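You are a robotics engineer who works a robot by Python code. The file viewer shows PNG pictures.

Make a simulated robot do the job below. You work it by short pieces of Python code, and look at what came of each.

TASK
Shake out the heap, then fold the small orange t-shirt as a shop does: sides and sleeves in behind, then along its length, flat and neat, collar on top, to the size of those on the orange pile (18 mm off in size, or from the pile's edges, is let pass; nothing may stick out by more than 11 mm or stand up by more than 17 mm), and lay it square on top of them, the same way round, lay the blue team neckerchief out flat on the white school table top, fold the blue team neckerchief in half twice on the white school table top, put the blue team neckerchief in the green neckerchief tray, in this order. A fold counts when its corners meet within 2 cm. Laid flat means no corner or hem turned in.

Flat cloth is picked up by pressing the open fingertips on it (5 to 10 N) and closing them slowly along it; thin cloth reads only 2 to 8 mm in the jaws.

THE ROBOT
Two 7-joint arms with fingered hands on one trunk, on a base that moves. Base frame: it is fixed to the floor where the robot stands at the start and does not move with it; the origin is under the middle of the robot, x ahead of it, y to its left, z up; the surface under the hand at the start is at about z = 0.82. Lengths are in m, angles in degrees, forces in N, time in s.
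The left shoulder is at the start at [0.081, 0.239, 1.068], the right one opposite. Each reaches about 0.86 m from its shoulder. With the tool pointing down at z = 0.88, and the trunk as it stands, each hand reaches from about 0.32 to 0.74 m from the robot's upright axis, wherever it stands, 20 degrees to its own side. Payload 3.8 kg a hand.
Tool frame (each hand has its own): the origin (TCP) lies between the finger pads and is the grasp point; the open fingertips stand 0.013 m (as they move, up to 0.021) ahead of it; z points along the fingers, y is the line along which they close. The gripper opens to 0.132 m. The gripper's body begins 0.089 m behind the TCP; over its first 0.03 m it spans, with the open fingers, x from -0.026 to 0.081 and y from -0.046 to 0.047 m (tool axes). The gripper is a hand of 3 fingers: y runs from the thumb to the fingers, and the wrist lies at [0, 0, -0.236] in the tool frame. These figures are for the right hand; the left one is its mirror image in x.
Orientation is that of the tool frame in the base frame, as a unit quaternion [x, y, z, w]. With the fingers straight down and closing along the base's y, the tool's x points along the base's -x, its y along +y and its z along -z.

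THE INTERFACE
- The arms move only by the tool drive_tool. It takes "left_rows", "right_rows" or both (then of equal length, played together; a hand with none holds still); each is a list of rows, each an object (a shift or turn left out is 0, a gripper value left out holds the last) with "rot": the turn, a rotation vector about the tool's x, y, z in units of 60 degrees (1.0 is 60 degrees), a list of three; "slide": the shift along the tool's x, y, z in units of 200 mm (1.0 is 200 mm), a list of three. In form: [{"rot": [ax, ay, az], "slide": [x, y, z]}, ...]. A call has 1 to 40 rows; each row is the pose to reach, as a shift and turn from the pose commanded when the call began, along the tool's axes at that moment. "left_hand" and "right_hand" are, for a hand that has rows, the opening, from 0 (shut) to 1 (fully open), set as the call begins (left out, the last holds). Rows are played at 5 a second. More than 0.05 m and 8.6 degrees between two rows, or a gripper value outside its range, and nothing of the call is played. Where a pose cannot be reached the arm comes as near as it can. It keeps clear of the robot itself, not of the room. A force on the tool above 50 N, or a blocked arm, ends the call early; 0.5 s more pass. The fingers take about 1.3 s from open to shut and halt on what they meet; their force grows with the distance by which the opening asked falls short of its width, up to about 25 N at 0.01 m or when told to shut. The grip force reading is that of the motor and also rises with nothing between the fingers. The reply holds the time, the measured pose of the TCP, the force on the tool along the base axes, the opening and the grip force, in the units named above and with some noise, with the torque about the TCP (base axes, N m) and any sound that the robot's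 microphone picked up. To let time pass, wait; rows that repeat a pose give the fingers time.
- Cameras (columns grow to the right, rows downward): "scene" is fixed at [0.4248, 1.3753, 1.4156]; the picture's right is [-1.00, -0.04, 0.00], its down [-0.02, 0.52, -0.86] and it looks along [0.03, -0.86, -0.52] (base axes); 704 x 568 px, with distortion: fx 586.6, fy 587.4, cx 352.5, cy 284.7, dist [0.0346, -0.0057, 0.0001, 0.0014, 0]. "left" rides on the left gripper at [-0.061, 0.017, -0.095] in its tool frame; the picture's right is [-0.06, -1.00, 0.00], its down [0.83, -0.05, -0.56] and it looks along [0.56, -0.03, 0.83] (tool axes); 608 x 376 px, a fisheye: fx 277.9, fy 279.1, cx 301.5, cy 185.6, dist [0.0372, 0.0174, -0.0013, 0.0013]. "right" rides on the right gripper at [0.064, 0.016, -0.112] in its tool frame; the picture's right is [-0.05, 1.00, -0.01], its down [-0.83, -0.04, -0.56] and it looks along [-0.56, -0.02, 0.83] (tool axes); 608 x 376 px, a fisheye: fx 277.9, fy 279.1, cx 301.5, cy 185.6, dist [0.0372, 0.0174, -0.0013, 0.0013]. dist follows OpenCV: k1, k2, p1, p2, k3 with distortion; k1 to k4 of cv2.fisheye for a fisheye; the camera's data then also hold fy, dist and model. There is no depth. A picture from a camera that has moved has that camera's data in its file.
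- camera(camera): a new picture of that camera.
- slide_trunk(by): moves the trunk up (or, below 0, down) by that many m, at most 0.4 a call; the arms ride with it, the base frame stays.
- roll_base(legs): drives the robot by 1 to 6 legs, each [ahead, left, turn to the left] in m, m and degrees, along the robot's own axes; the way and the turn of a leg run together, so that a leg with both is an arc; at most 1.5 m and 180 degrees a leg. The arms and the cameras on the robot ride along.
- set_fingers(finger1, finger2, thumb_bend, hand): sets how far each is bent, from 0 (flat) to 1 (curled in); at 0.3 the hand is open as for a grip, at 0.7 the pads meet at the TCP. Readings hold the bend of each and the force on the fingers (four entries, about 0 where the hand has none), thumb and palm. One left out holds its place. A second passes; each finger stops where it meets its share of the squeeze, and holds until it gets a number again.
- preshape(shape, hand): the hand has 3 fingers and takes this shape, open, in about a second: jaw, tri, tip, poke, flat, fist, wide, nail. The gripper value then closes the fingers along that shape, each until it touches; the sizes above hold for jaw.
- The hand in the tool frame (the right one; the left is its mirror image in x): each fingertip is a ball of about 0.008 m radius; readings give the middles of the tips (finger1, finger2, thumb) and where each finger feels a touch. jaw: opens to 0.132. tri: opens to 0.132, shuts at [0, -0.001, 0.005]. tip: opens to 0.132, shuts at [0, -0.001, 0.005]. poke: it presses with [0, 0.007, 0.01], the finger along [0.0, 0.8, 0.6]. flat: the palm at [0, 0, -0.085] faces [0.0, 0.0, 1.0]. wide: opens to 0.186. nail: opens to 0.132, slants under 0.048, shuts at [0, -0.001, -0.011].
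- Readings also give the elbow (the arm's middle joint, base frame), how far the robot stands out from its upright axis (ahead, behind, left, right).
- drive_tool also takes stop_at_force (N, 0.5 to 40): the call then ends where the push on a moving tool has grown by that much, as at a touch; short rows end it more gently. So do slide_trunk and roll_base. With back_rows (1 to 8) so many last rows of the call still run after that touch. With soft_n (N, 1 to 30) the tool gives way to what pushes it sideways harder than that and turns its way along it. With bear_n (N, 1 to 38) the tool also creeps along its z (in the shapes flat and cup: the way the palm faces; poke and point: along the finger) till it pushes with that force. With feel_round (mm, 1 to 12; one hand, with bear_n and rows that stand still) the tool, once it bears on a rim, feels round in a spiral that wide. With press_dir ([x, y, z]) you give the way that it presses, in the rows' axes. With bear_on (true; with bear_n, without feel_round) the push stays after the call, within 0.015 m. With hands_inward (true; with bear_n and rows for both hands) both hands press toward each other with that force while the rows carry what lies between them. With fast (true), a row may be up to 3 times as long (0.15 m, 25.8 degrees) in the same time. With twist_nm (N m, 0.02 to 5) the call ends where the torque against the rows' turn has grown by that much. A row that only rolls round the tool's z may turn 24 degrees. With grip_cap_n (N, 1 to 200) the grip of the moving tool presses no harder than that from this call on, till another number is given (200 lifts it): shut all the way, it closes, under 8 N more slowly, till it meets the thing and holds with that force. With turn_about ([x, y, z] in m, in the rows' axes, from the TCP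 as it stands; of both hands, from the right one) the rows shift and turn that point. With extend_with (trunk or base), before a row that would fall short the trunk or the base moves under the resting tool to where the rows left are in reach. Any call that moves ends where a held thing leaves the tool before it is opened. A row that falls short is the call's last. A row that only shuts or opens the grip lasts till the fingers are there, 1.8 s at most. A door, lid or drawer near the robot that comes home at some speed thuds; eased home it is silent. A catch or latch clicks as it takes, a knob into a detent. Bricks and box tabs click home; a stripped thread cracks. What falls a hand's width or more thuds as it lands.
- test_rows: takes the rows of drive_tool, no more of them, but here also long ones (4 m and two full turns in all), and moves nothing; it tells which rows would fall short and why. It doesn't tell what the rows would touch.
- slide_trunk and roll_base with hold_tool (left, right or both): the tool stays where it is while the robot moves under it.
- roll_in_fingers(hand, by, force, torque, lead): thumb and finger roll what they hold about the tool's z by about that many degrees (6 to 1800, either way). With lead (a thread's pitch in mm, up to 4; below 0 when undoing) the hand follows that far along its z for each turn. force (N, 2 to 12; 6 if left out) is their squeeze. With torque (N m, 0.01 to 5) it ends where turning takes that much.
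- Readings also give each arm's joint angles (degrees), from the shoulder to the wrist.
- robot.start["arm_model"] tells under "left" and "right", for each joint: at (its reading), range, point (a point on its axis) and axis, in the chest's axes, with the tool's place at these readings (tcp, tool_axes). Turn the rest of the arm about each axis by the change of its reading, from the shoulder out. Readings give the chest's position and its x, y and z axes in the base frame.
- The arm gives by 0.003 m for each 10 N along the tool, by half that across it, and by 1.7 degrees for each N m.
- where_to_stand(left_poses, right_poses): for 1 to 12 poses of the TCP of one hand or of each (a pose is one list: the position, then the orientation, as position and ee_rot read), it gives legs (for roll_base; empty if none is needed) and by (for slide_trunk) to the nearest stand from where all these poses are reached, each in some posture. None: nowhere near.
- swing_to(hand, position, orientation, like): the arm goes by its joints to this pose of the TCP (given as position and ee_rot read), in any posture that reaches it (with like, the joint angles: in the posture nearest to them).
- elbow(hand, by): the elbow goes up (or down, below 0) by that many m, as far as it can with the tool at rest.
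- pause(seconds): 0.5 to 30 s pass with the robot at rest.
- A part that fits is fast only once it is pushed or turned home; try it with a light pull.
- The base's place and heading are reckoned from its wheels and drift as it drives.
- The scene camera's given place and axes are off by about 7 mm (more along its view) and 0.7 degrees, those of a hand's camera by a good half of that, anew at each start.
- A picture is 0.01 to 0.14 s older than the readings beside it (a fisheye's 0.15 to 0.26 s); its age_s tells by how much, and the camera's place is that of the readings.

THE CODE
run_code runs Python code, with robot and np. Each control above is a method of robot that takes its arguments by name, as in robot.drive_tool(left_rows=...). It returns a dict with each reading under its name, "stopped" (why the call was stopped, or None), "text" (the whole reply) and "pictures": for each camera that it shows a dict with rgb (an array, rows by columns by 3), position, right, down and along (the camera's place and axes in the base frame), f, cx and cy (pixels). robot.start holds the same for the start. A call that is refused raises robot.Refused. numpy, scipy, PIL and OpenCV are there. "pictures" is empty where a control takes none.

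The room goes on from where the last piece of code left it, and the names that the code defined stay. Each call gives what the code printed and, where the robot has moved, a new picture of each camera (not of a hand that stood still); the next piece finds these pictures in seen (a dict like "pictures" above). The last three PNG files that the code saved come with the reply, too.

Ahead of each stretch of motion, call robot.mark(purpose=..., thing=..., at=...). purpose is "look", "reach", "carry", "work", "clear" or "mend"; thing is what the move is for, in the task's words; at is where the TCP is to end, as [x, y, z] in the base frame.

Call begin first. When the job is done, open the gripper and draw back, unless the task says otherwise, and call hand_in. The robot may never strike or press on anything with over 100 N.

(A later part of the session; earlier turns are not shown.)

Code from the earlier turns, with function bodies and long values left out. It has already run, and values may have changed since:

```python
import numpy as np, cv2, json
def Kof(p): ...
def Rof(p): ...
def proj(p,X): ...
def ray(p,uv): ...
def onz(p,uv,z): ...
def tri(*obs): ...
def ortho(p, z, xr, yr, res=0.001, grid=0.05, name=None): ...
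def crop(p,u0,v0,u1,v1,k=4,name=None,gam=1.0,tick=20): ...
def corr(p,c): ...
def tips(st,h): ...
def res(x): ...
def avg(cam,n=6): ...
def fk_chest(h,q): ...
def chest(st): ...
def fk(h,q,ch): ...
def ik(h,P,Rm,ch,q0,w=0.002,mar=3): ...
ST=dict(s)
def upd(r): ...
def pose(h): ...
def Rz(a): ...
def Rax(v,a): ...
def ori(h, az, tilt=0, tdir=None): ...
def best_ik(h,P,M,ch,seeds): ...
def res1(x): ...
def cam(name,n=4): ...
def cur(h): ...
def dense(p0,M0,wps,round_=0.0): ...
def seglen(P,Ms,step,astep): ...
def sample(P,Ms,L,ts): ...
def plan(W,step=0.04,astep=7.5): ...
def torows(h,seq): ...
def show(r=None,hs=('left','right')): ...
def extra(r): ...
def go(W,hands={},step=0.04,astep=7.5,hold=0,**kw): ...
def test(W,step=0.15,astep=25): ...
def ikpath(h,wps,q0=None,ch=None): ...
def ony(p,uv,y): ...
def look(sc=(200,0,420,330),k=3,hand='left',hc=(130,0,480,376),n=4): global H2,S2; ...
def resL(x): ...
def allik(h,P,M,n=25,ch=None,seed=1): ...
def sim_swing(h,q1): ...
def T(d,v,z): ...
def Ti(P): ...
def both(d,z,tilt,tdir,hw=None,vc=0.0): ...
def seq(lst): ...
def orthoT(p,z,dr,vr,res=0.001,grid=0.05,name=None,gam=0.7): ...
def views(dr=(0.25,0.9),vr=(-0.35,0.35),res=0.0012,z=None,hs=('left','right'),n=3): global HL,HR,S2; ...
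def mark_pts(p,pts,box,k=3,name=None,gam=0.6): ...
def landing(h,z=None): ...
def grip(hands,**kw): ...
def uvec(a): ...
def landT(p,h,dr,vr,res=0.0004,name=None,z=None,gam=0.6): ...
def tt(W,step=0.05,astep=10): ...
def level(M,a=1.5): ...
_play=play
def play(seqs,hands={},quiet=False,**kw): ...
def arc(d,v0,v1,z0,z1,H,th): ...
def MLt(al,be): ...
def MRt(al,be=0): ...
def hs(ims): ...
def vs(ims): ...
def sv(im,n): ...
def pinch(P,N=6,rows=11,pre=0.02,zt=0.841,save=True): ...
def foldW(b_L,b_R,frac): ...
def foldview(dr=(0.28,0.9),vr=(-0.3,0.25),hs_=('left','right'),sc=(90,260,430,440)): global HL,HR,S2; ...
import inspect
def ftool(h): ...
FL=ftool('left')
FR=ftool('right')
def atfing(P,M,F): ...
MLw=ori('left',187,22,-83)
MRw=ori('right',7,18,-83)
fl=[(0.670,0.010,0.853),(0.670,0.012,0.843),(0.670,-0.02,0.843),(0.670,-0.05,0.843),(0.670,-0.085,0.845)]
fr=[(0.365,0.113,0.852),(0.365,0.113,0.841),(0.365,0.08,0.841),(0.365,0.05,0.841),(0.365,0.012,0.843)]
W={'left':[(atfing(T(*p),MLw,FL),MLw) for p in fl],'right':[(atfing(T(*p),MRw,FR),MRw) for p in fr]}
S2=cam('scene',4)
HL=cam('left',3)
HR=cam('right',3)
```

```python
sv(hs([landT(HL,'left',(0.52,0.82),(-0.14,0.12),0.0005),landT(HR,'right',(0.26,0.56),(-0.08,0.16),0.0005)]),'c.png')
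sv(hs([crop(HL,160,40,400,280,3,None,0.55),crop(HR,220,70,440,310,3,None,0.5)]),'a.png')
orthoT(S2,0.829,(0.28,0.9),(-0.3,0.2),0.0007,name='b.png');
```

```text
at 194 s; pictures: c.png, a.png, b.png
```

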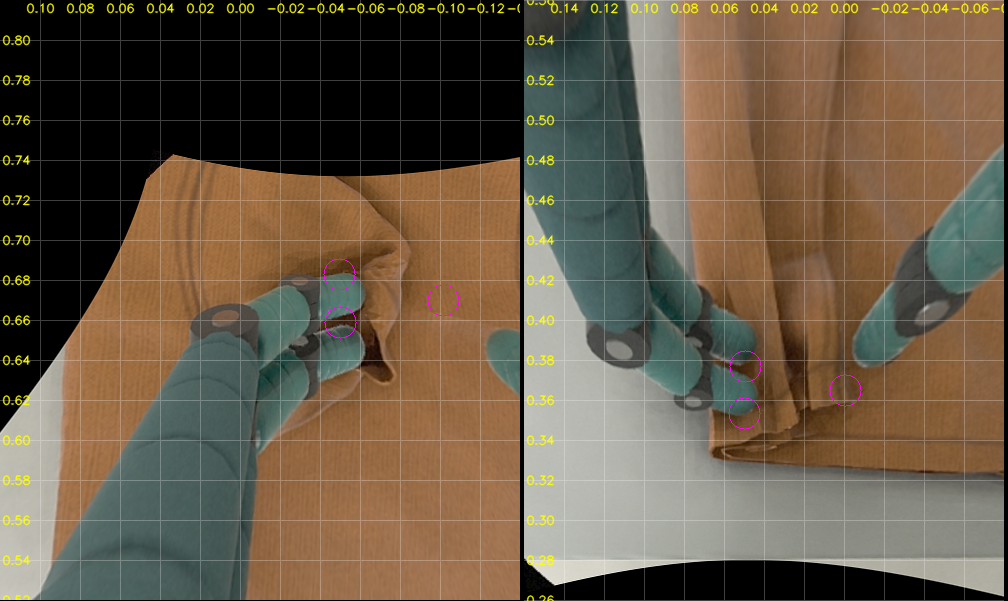

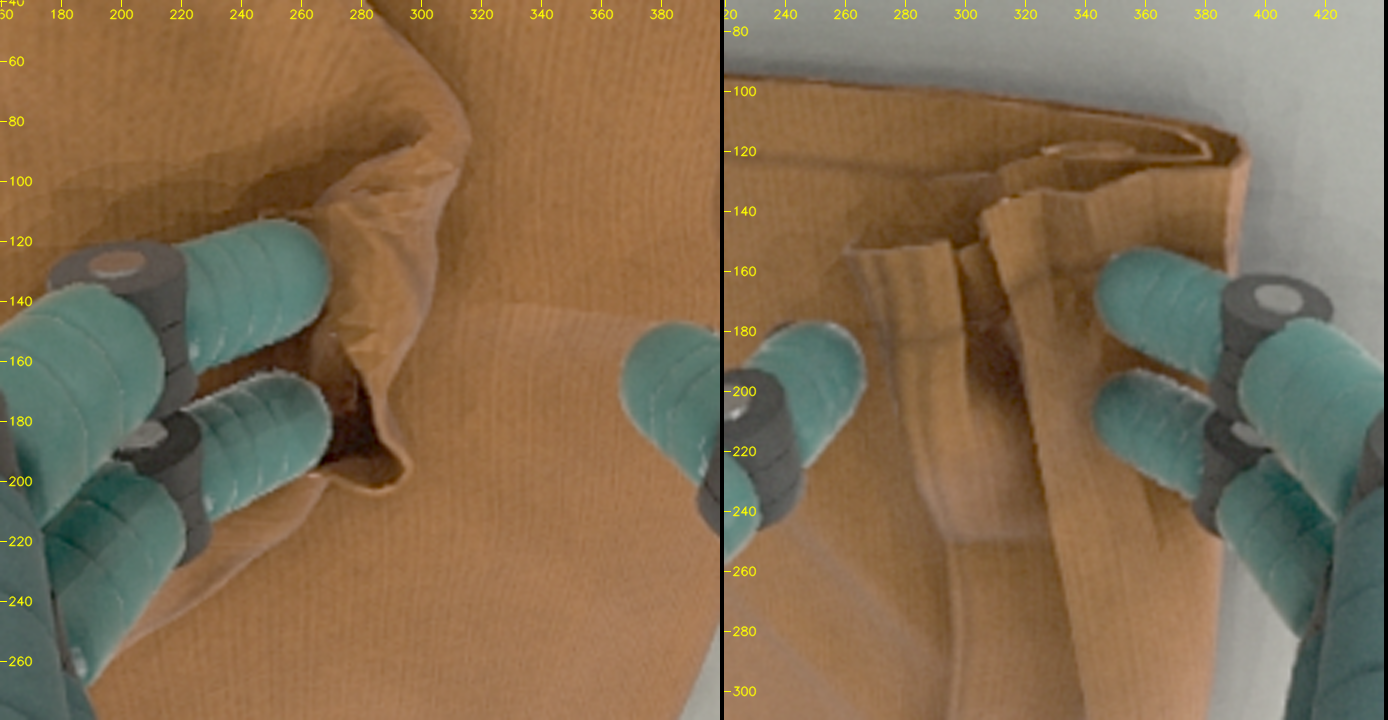

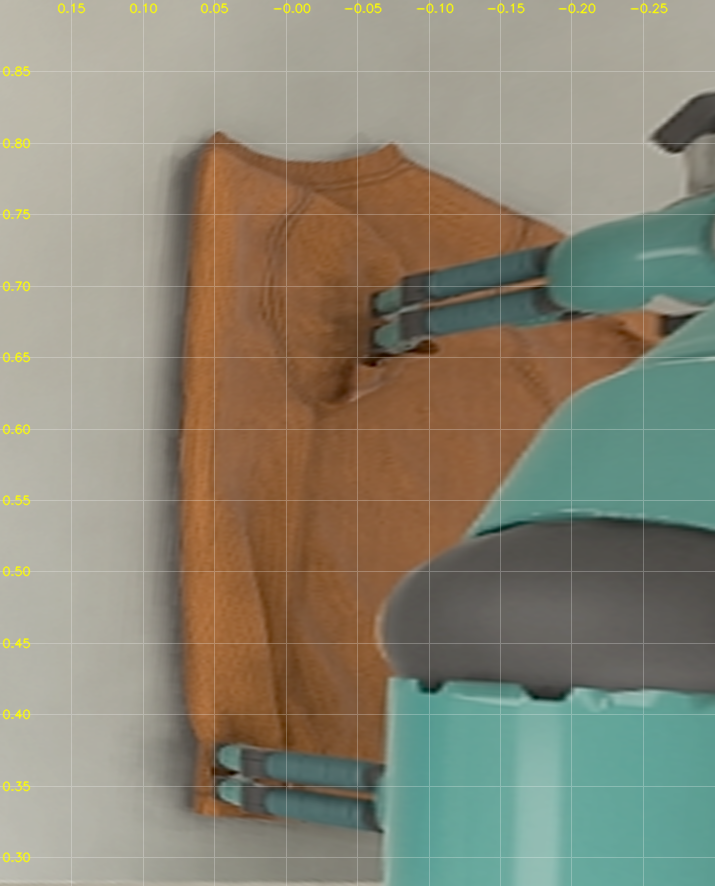

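```python
for uv in [(85,99),(394,117),(260,152),(307,140),(383,250),(296,300)]:
    print(uv,Ti(onz(HR,*uv,0.828)) if True else 0)
landT(HR,'right',(0.26,0.66),(-0.24,0.16),0.0005,'a.png');
```

```text
Traceback (most recent call last):
  File "code86", line 2, in <module>
    print(uv,Ti(onz(HR,*uv,0.828)) if True else 0)
                ~~~^^^^^^^^^^^^^^
TypeError: onz() takes 3 positional arguments but 4 were given
at 194 s; pictures: none, as the robot has not moved
```

```python
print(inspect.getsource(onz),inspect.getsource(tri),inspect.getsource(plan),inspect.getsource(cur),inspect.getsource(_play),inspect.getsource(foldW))
for uv in [(85,99),(394,117),(260,152),(307,140),(383,250),(296,300)]:
    print(uv,Ti(onz(HR,uv,0.828)))
landT(HR,'right',(0.26,0.66),(-0.24,0.16),0.0005,'a.png');
```

```text
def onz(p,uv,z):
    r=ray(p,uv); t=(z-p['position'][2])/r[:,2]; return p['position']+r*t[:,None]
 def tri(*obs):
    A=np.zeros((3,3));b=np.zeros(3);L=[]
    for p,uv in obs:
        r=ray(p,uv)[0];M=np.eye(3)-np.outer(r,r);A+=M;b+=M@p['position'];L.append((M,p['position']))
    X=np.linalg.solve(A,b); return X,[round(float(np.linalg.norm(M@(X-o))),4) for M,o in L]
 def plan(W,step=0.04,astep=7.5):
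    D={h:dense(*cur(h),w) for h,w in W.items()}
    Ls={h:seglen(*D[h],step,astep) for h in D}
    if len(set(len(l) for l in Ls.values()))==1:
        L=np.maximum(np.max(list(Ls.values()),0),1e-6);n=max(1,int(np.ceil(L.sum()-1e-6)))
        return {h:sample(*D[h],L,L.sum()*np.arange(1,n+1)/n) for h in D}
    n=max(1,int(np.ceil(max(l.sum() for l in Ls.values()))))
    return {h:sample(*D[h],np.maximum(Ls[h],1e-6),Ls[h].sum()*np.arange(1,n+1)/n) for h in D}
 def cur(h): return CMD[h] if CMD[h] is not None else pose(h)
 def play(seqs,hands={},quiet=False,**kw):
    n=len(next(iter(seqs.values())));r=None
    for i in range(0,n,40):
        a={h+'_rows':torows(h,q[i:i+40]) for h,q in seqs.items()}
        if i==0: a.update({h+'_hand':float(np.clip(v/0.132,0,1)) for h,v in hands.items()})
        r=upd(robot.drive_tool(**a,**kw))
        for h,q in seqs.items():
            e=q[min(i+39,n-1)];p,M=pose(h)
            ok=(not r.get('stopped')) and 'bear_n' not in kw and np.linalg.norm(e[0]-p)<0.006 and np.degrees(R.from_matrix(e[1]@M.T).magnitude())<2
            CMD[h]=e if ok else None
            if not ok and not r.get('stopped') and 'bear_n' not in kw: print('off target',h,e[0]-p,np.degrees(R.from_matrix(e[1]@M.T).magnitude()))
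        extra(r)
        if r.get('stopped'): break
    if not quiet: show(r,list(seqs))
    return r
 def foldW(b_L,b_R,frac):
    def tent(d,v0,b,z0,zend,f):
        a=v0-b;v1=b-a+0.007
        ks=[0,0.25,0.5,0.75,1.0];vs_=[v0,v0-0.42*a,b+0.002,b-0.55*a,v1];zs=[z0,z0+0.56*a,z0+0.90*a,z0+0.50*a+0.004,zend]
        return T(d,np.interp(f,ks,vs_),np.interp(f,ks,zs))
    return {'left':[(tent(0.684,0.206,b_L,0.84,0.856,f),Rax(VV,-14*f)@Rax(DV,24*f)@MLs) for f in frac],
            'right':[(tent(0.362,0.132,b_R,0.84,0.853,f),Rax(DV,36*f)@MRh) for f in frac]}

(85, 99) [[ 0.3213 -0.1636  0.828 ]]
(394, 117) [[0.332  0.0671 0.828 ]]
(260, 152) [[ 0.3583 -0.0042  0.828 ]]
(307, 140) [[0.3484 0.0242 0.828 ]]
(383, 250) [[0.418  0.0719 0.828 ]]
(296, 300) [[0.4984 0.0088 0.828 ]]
at 194 s; pictures: a.png
```

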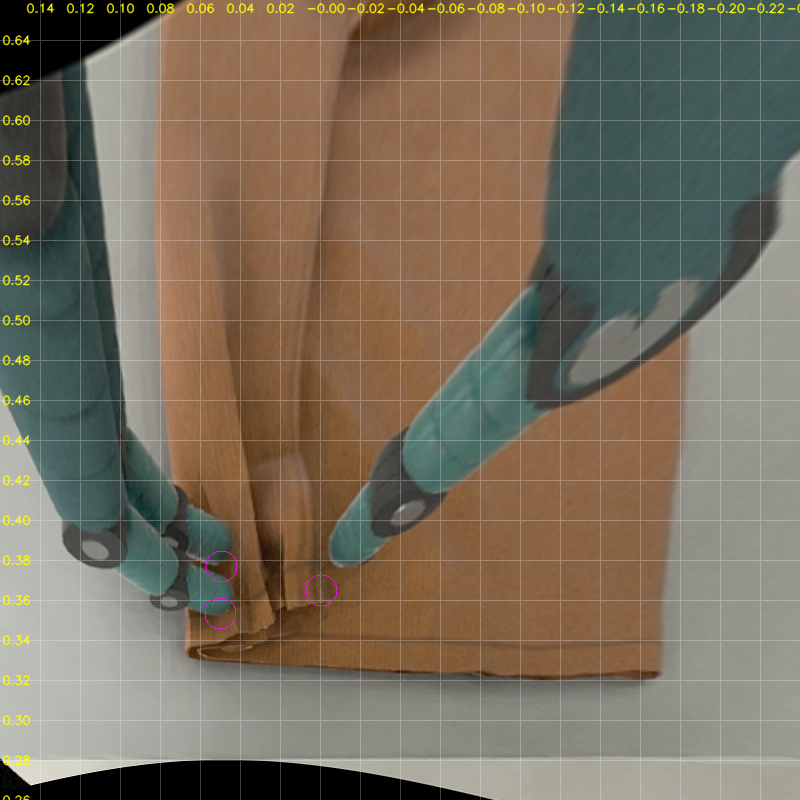

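```python
fl=[(0.670,-0.066,0.846),(0.670,-0.088,0.850)]
fr=[(0.365,0.066,0.841),(0.365,0.084,0.841)]
W={'left':[(atfing(T(*p),MLw,FL),MLw) for p in fl],'right':[(atfing(T(*p),MRw,FR),MRw) for p in fr]}
print(tt(W))
robot.mark(purpose='mend',thing='small orange t-shirt',at=list(map(float,W['right'][-1][0])))
r=go(W,step=0.012)
S2=cam('scene',4);HL=cam('left',3);HR=cam('right',3)
sv(hs([landT(HL,'left',(0.52,0.82),(-0.14,0.12),0.0005),landT(HR,'right',(0.26,0.56),(-0.18,0.16),0.0005)]),'c.png')
sv(hs([crop(HL,140,40,380,280,3,None,0.55),crop(HR,180,70,440,310,3,None,0.5)]),'a.png')
crop(S2,60,200,480,480,3,'b.png',0.75,20);
```

```text
['every row is in reach']
  > left joints allow a turn about the tool's z of: [0.0, -240.0]
  > right joints allow a turn about the tool's z of: [170.0, -190.0]
left [0.7304 0.4634 0.8657] z [ 0.05 -0.38 -0.93] y [-0.11  0.92 -0.38] w 0.0414 gf 0.1 F [0.1, 0.2, -0.6] q [132.9, 21.8, -116.7, 51.5, -31.1, 56.1, -52.7]
right [0.4075 0.5982 0.8538] z [ 0.03 -0.31 -0.95] y [-0.12  0.94 -0.31] w 0.037 gf 0.0 F [0.7, -2.7, -0.2] q [125.3, 16.3, -82.8, 103.2, 102.5, -97.0, 22.9]
at 196 s; pictures: scene, right, left, c.png, a.png, b.png
```

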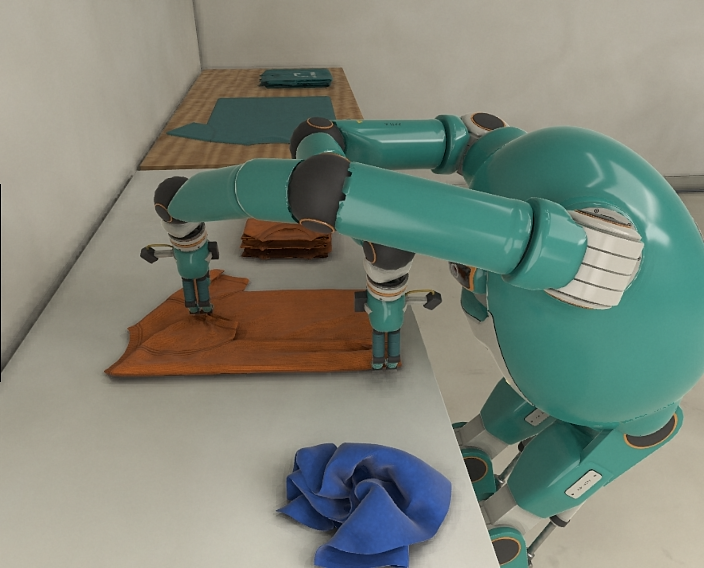

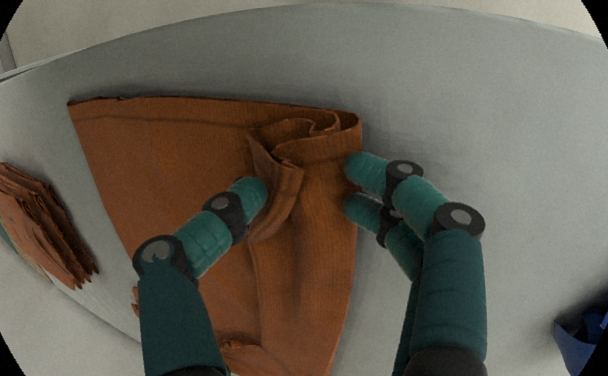

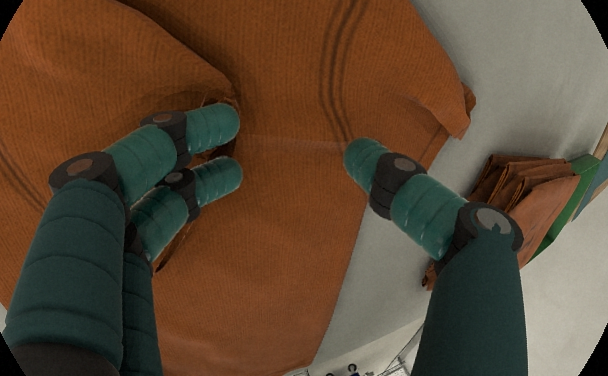

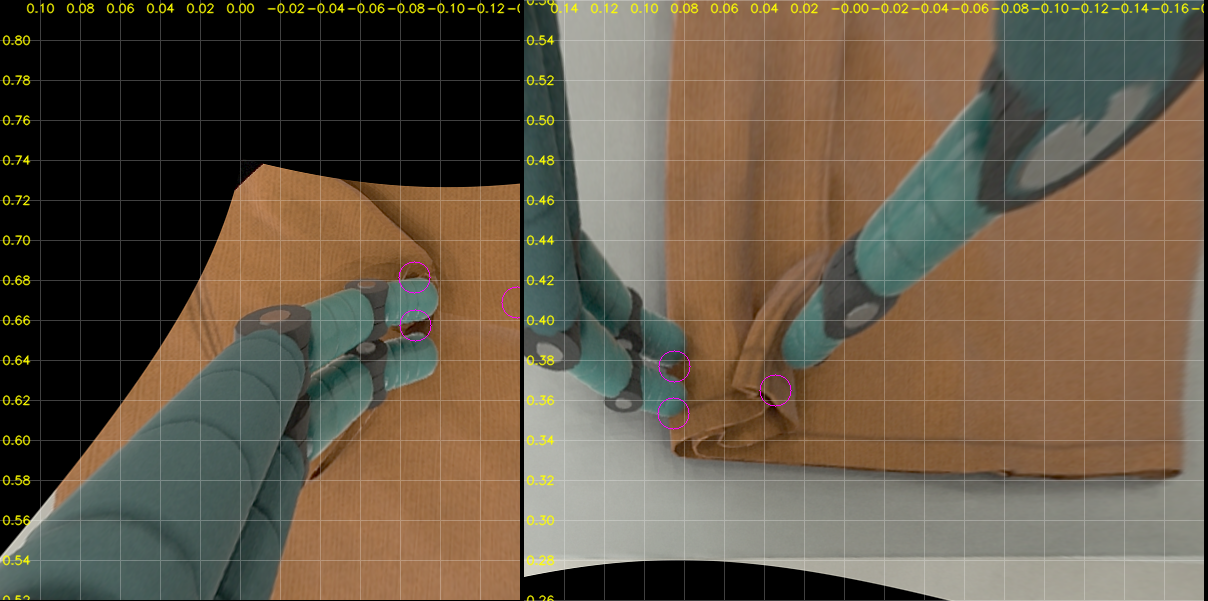

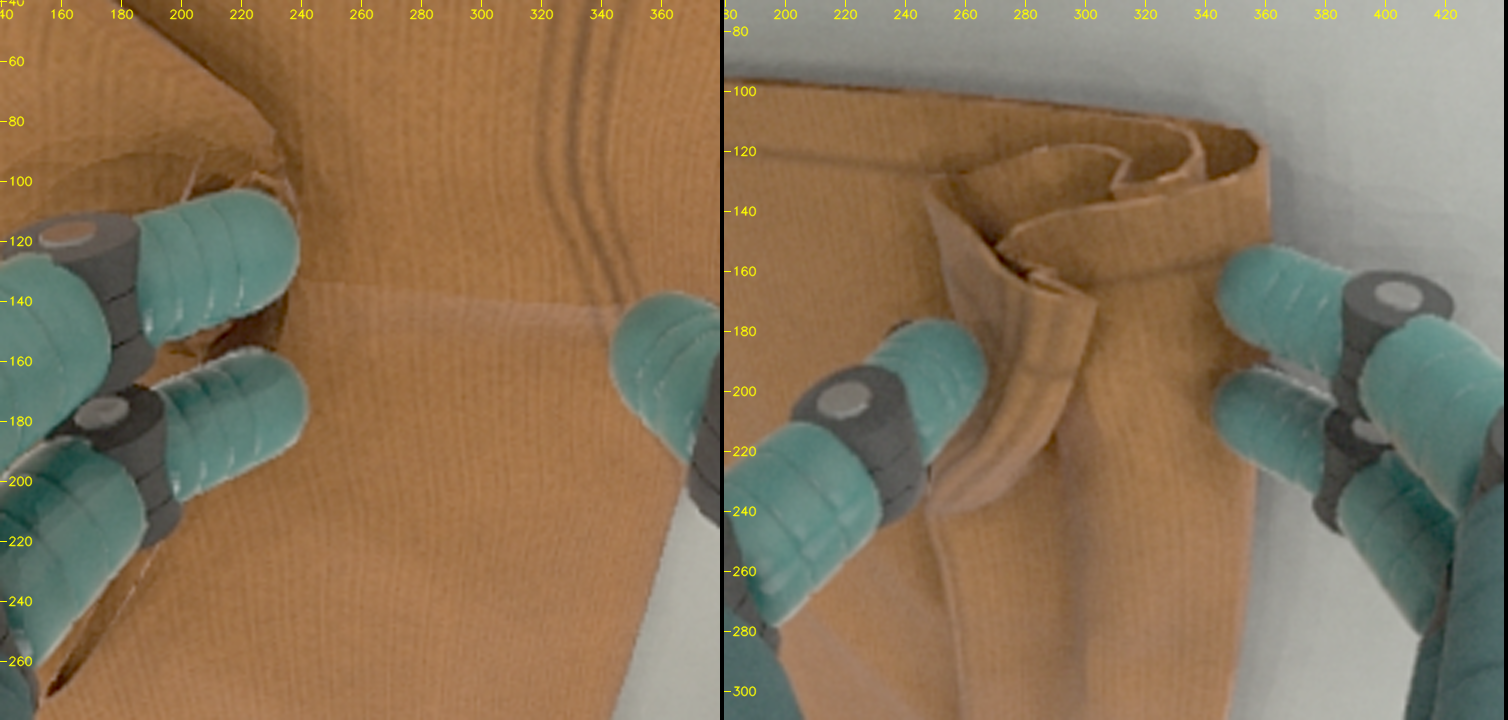

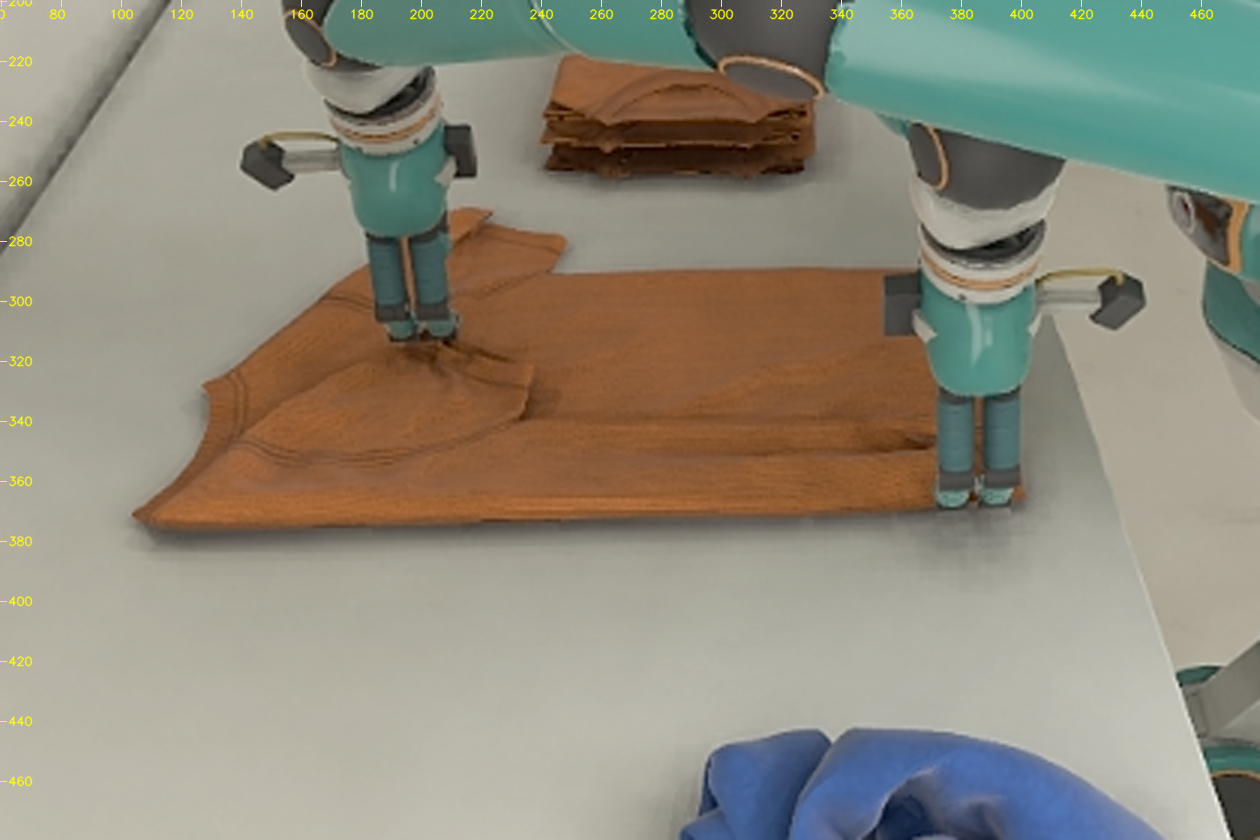

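```python
fr=[(0.365,0.085,0.850),(0.362,0.060,0.850),(0.360,0.030,0.847),(0.360,0.004,0.843),(0.360,-0.025,0.852)]
pl,Ml=pose('left')
Wl=[(T(0.672,-0.118,0.875),MLw),(T(0.665,-0.115,0.90),MLw),(T(0.65,-0.09,0.925),ori('left',187,18,-83)),(T(0.635,-0.06,0.94),ori('left',187,14,-83)),(T(0.62,-0.03,0.95),ori('left',187,10,-83))]
W={'left':Wl,'right':[(atfing(T(*p),MRw,FR),MRw) for p in fr]}
print(tt(W))
robot.mark(purpose='work',thing='small orange t-shirt',at=list(map(float,W['right'][-1][0])))
r=go(W,step=0.018)
S2=cam('scene',4);HL=cam('left',3);HR=cam('right',3)
sv(hs([landT(HL,'left',(0.3,0.82),(-0.32,0.12),0.0007),landT(HR,'right',(0.26,0.56),(-0.2,0.12),0.0005)]),'c.png')
sv(hs([crop(HL,140,0,480,240,2,None,0.55),crop(HR,220,70,480,310,3,None,0.5)]),'a.png')
crop(S2,60,200,480,480,3,'b.png',0.75,20);
```

```text
['every row is in reach']
off target left [-0.0618  0.0808  0.0703] 11.817011619584227
off target right [ 0.0088 -0.1095  0.0108] 0.21999754869728338
  > right hand out of reach, approached as far as the arm can: row 1 (row 1: the arm would meet the other arm; short by 0.01 m and 0.0 degrees)
  > left joints allow a turn about the tool's z of: [0.0, -240.0]
  > right joints allow a turn about the tool's z of: [160.0, -190.0]
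left [0.7336 0.4572 0.8797] z [ 0.04 -0.37 -0.93] y [-0.12  0.92 -0.37] w 0.0414 gf 0.1 F [-0.2, 0.2, 0.0] q [135.8, 19.0, -121.9, 47.8, -23.7, 58.3, -55.3]
right [0.4072 0.598  0.8543] z [ 0.04 -0.31 -0.95] y [-0.12  0.94 -0.31] w 0.037 gf 0.0 F [0.5, -2.6, 0.0] q [125.5, 16.5, -82.6, 103.4, 102.6, -97.1, 23.0]
at 198 s; pictures: scene, left, c.png, a.png, b.png
```

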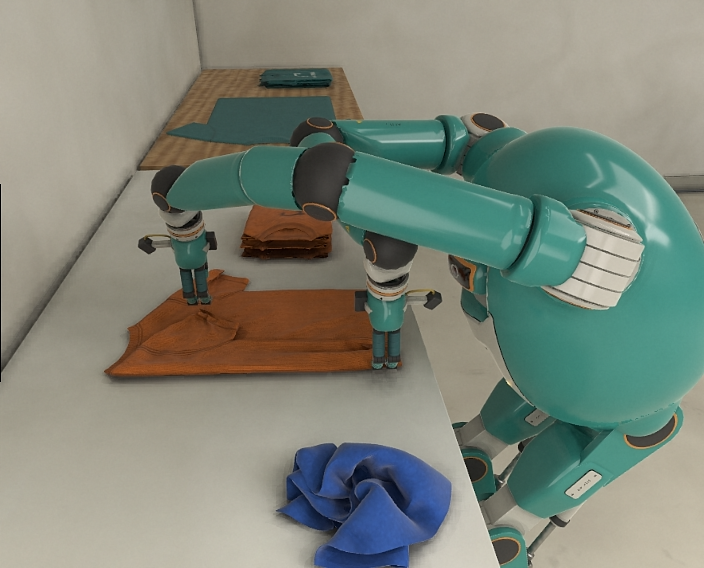

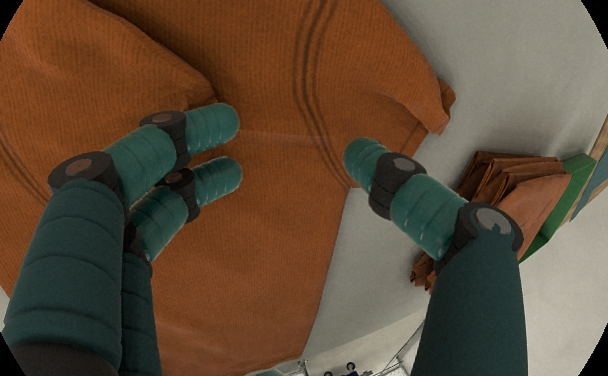

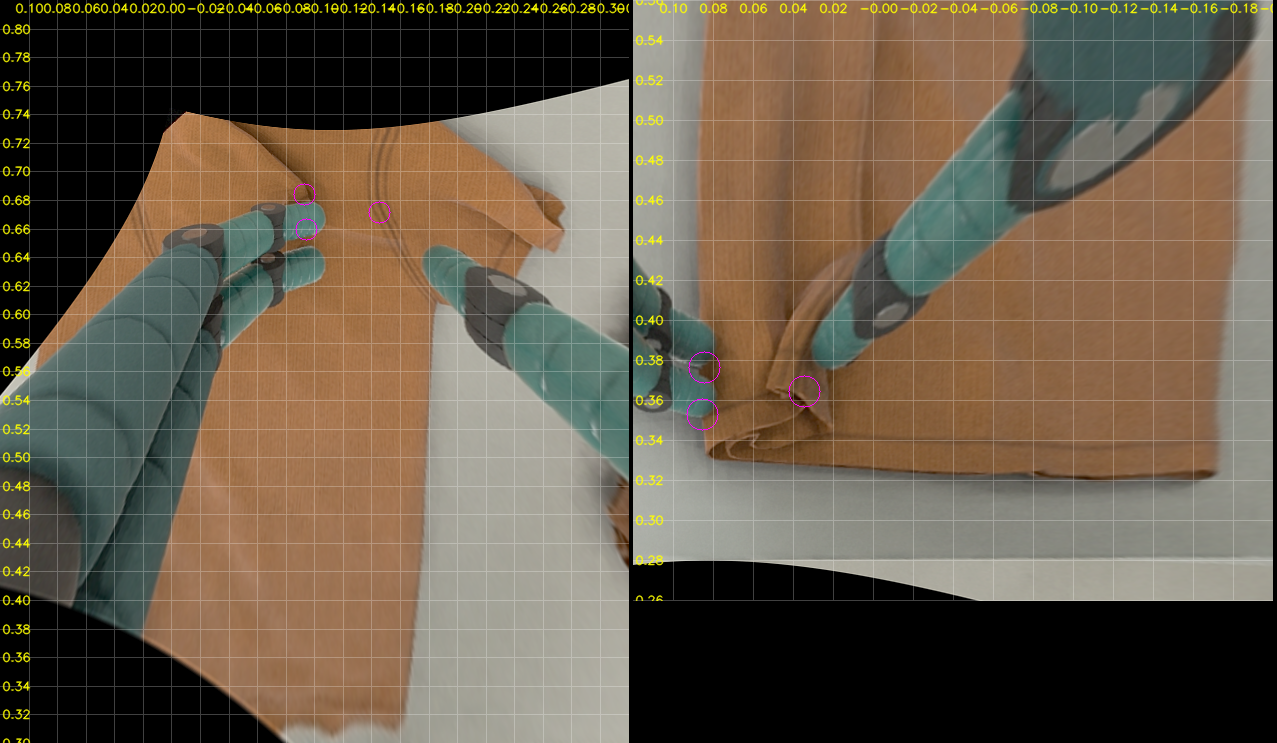

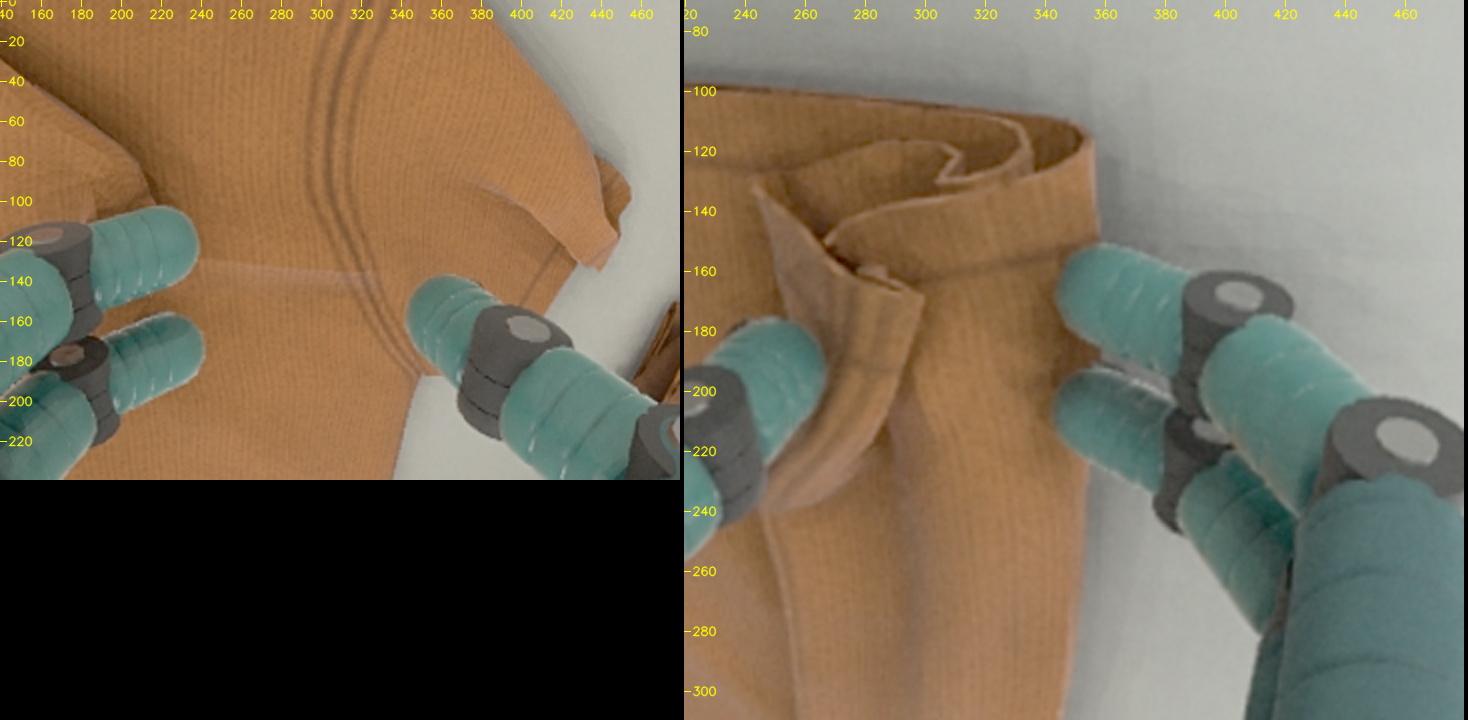

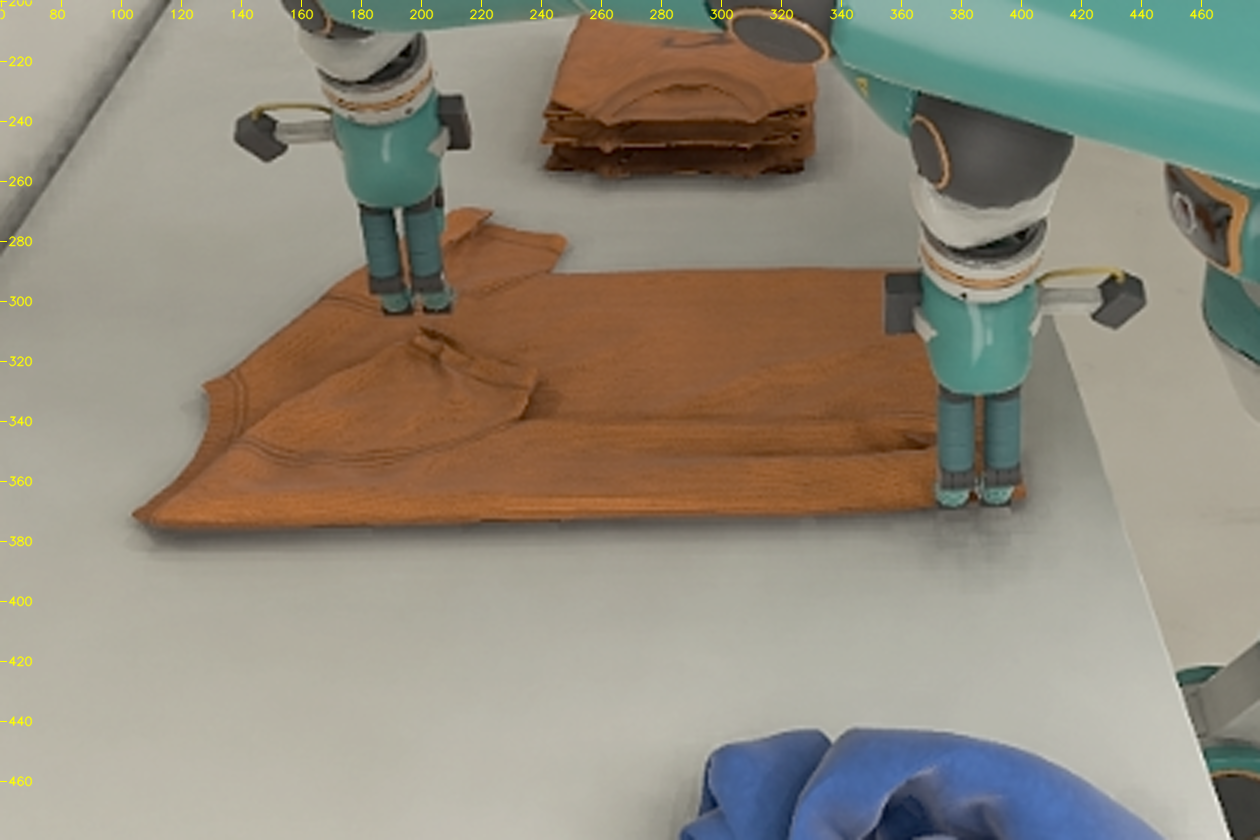

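```python
W={'left':Wl[1:]+[(T(0.60,0.04,0.98),ori('left',187,5,-83))]}
print(tt(W))
robot.mark(purpose='clear',thing='small orange t-shirt',at=list(map(float,W['left'][-1][0])))
r=go(W,step=0.04)
print(Ti(ST['left_elbow']) if 'left_elbow' in ST else [k for k in ST])
MRv=ori('right',7,14,-83)
W={'right':[(atfing(T(*p),MRv,FR),MRv) for p in fr]}
t=tt(W);print(t)
if 'every' in t[0]:
    robot.mark(purpose='work',thing='small orange t-shirt',at=list(map(float,W['right'][-1][0])))
    r=go(W,step=0.018)
S2=cam('scene',4);HL=cam('left',3);HR=cam('right',3)
sv(hs([landT(HL,'left',(0.3,0.82),(-0.32,0.12),0.0007),landT(HR,'right',(0.26,0.56),(-0.2,0.12),0.0005)]),'c.png')
sv(hs([crop(HL,140,0,480,240,2,None,0.55),crop(HR,220,70,480,310,3,None,0.5)]),'a.png')
crop(S2,60,200,480,480,3,'b.png',0.75,20);
```

```text
['every row is in reach']
  > left joints allow a turn about the tool's z of: [140.0, -230.0]
left [0.6429 0.6053 0.9796] z [ 0.02 -0.09 -1.  ] y [-0.12  0.99 -0.09] w 0.0414 gf 0.1 F [-0.2, 0.2, -0.1] q [151.8, 45.3, -117.6, 83.4, -45.3, 69.6, -38.8]
[0.4019 0.2779 1.279 ]
['every row is in reach']
  > right joints allow a turn about the tool's z of: [150.0, -200.0]
right [0.4171 0.4875 0.8629] z [ 0.03 -0.23 -0.97] y [-0.13  0.96 -0.23] w 0.037 gf 0.1 F [0.7, -2.6, -0.1] q [121.9, 38.6, -80.9, 128.3, 100.8, -93.5, 25.0]
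at 201 s; pictures: scene, right, left, c.png, a.png, b.png
```

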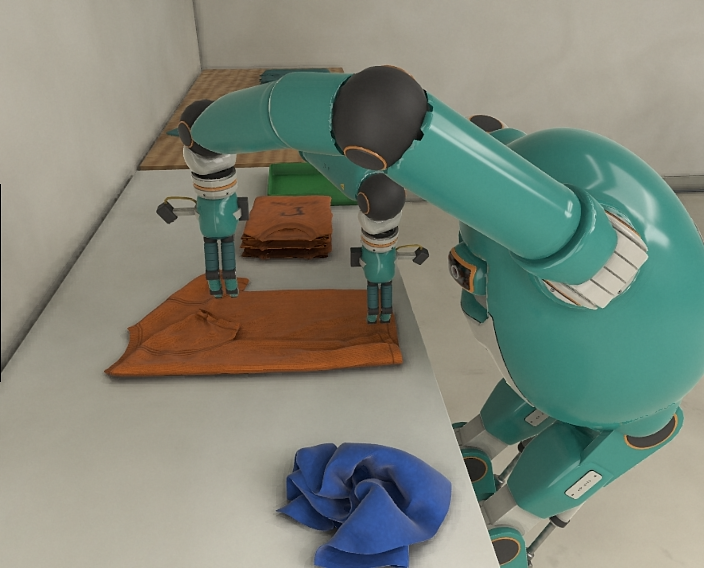

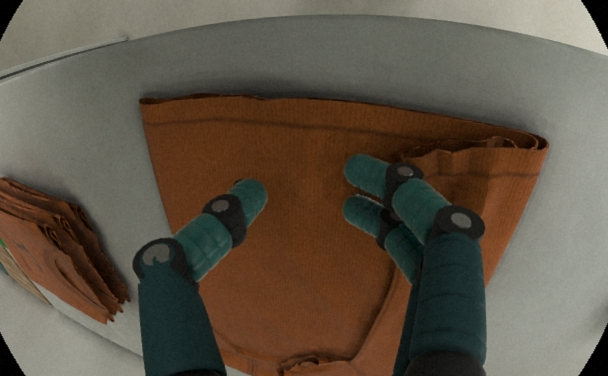

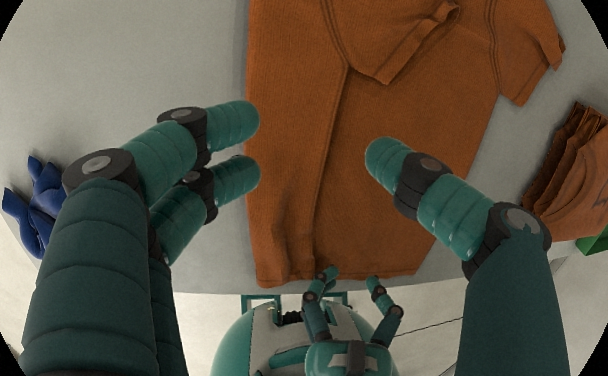

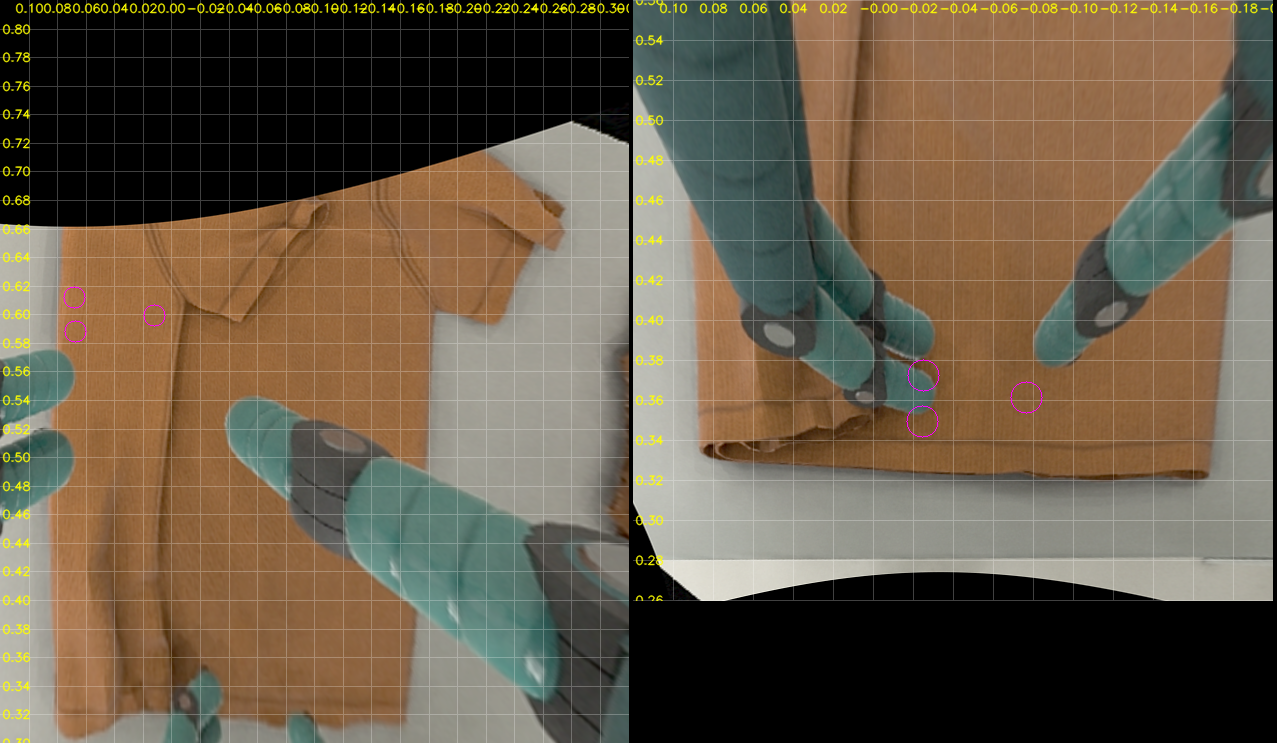

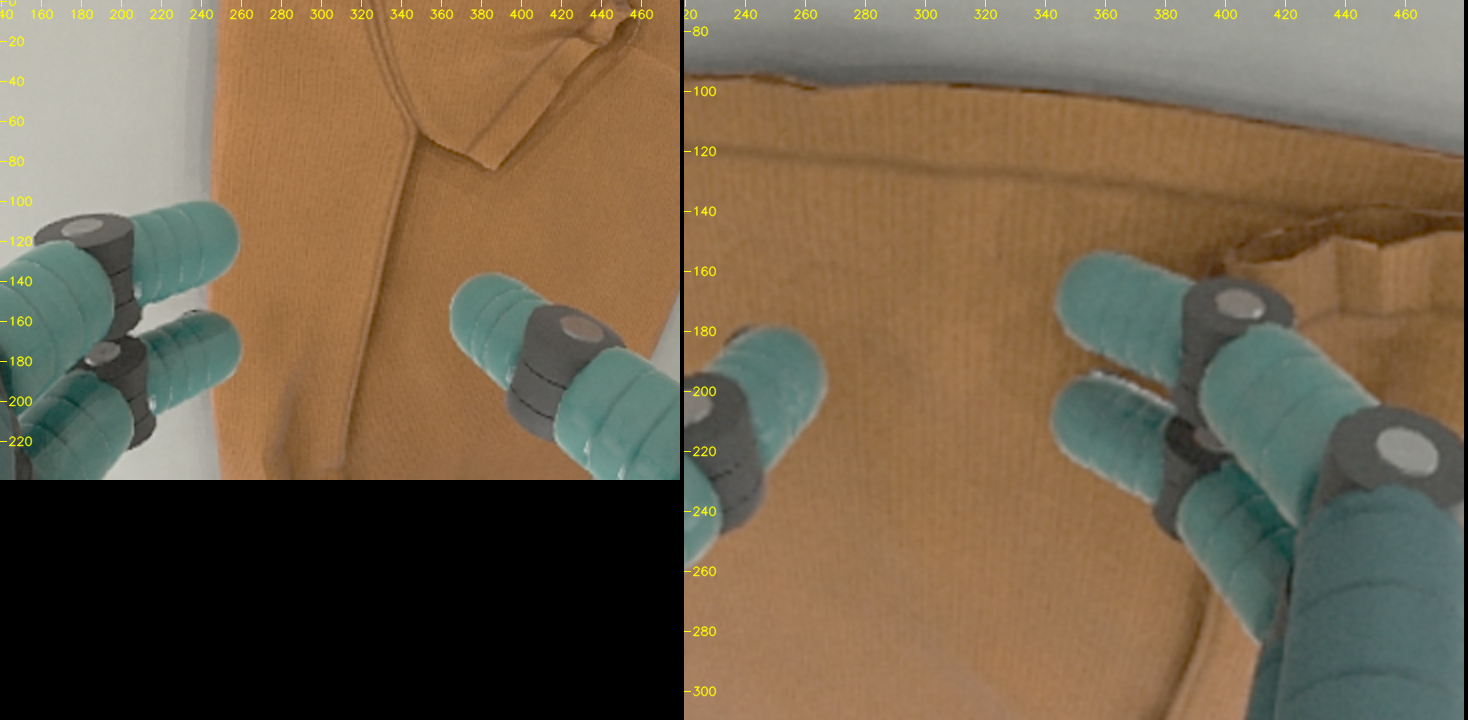

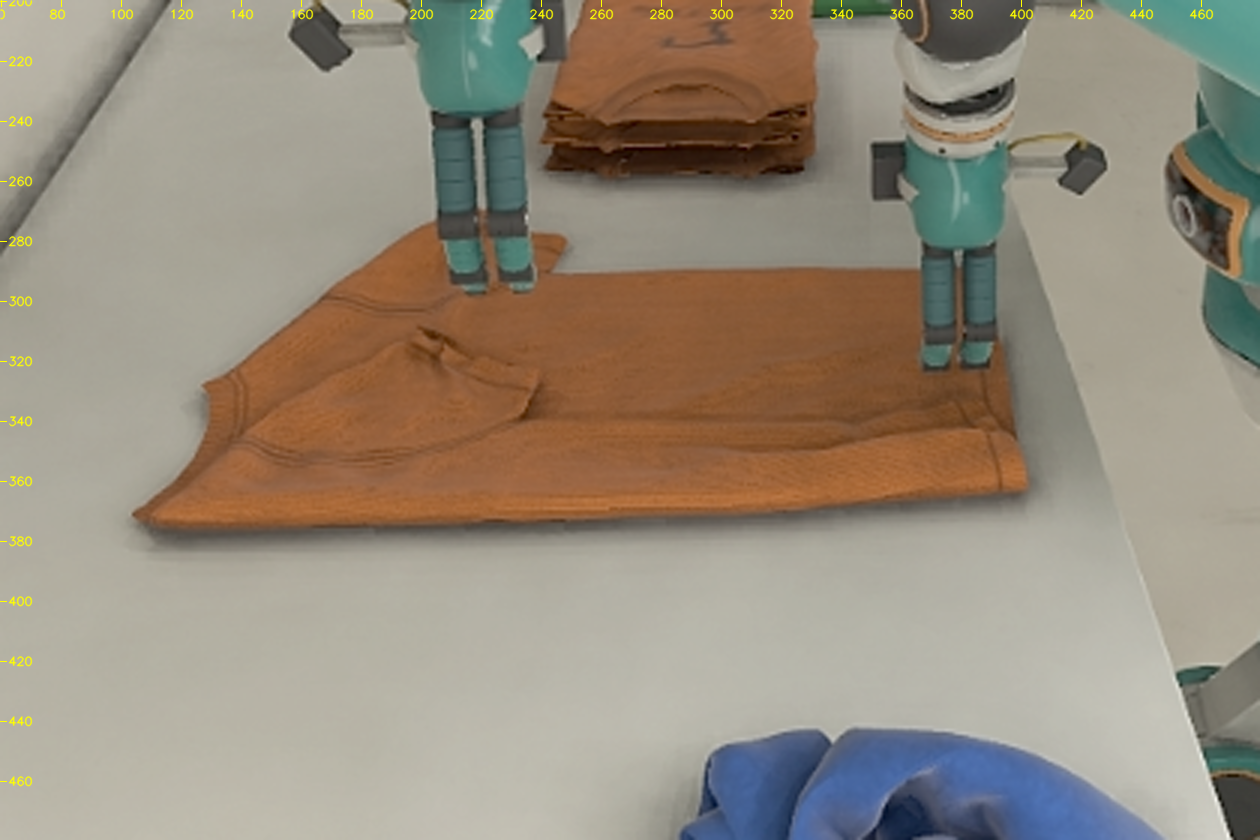

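```python
S2=cam('scene',4);HL=cam('left',3);HR=cam('right',3)
orthoT(S2,0.826,(0.28,0.86),(-0.34,0.16),0.0006,0.02,name='a.png')
sv(hs([crop(HL,440,0,600,130,5,None,0.55),crop(S2,170,255,270,310,8,None,0.7)]),'b.png')
print(Ti(pose('left')[0]),Ti(pose('right')[0]),[k for k in ST])
print(robot.start['arm_model']['left'])
```

```text
[0.5997 0.0405 0.9794] [ 0.361  -0.0491  0.8629] ['stopped', 'text', 't', 'left_position', 'left_ee_rot', 'left_ft_force', 'left_moment', 'left_gripper_width', 'left_finger_force', 'left_shape', 'left_bend', 'left_finger forces', 'left_fingertips', 'left_joint angles', 'left_elbow', 'right_position', 'right_ee_rot', 'right_ft_force', 'right_moment', 'right_gripper_width', 'right_finger_force', 'right_shape', 'right_bend', 'right_finger forces', 'right_fingertips', 'right_joint angles', 'right_elbow', 'trunk travel left (down, up)', 'robot x, y, heading', 'stands out', 'chest position', 'chest axes', 'pictures', 'arm_model', "right joints allow a turn about the tool's z of", 'left_mean force', 'right_mean force', "left joints allow a turn about the tool's z of", 'stopped in row 6 (right hand)', 'left hand out of reach, approached as far as the arm can', 'stopped in row 3 (right hand)', 'right hand out of reach, approached as far as the arm can']
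{'at': [68.6, 137.08, -21.79, 121.68, -44.22, 91.63, -63.83], 'range': [[-66.0, 170.0], [-23.0, 147.0], [-147.0, 147.0], [2.0, 144.0], [-164.0, 164.0], [-115.0, 115.0], [-172.0, 172.0]], 'point': [[0.02, 0.1739, 0.0], [0.039, 0.2391, 0.0124], [-0.0059, 0.314, 0.054], [-0.0917, 0.4875, 0.1737], [-0.0186, 0.464, 0.2373], [0.1407, 0.3741, 0.3239], [0.1654, 0.3739, 0.2748]], 'axis': [[0.0, -0.9553, -0.2955], [0.3648, -0.2752, 0.8895], [0.4641, -0.7745, -0.4299], [0.6141, 0.6311, -0.4739], [-0.7869, 0.4442, -0.4282], [0.3985, 0.8958, 0.197], [-0.4486, 0.003, 0.8937]], 'slides': [False, False, False, False, False, False, False], 'tcp': [0.2467, 0.3734, 0.1127], 'tool_axes': [[-0.8937, 0.0039, -0.4486], [0.0049, 1.0, -0.0009], [0.4486, -0.003, -0.8937]]}
at 201 s; pictures: a.png, b.png
```

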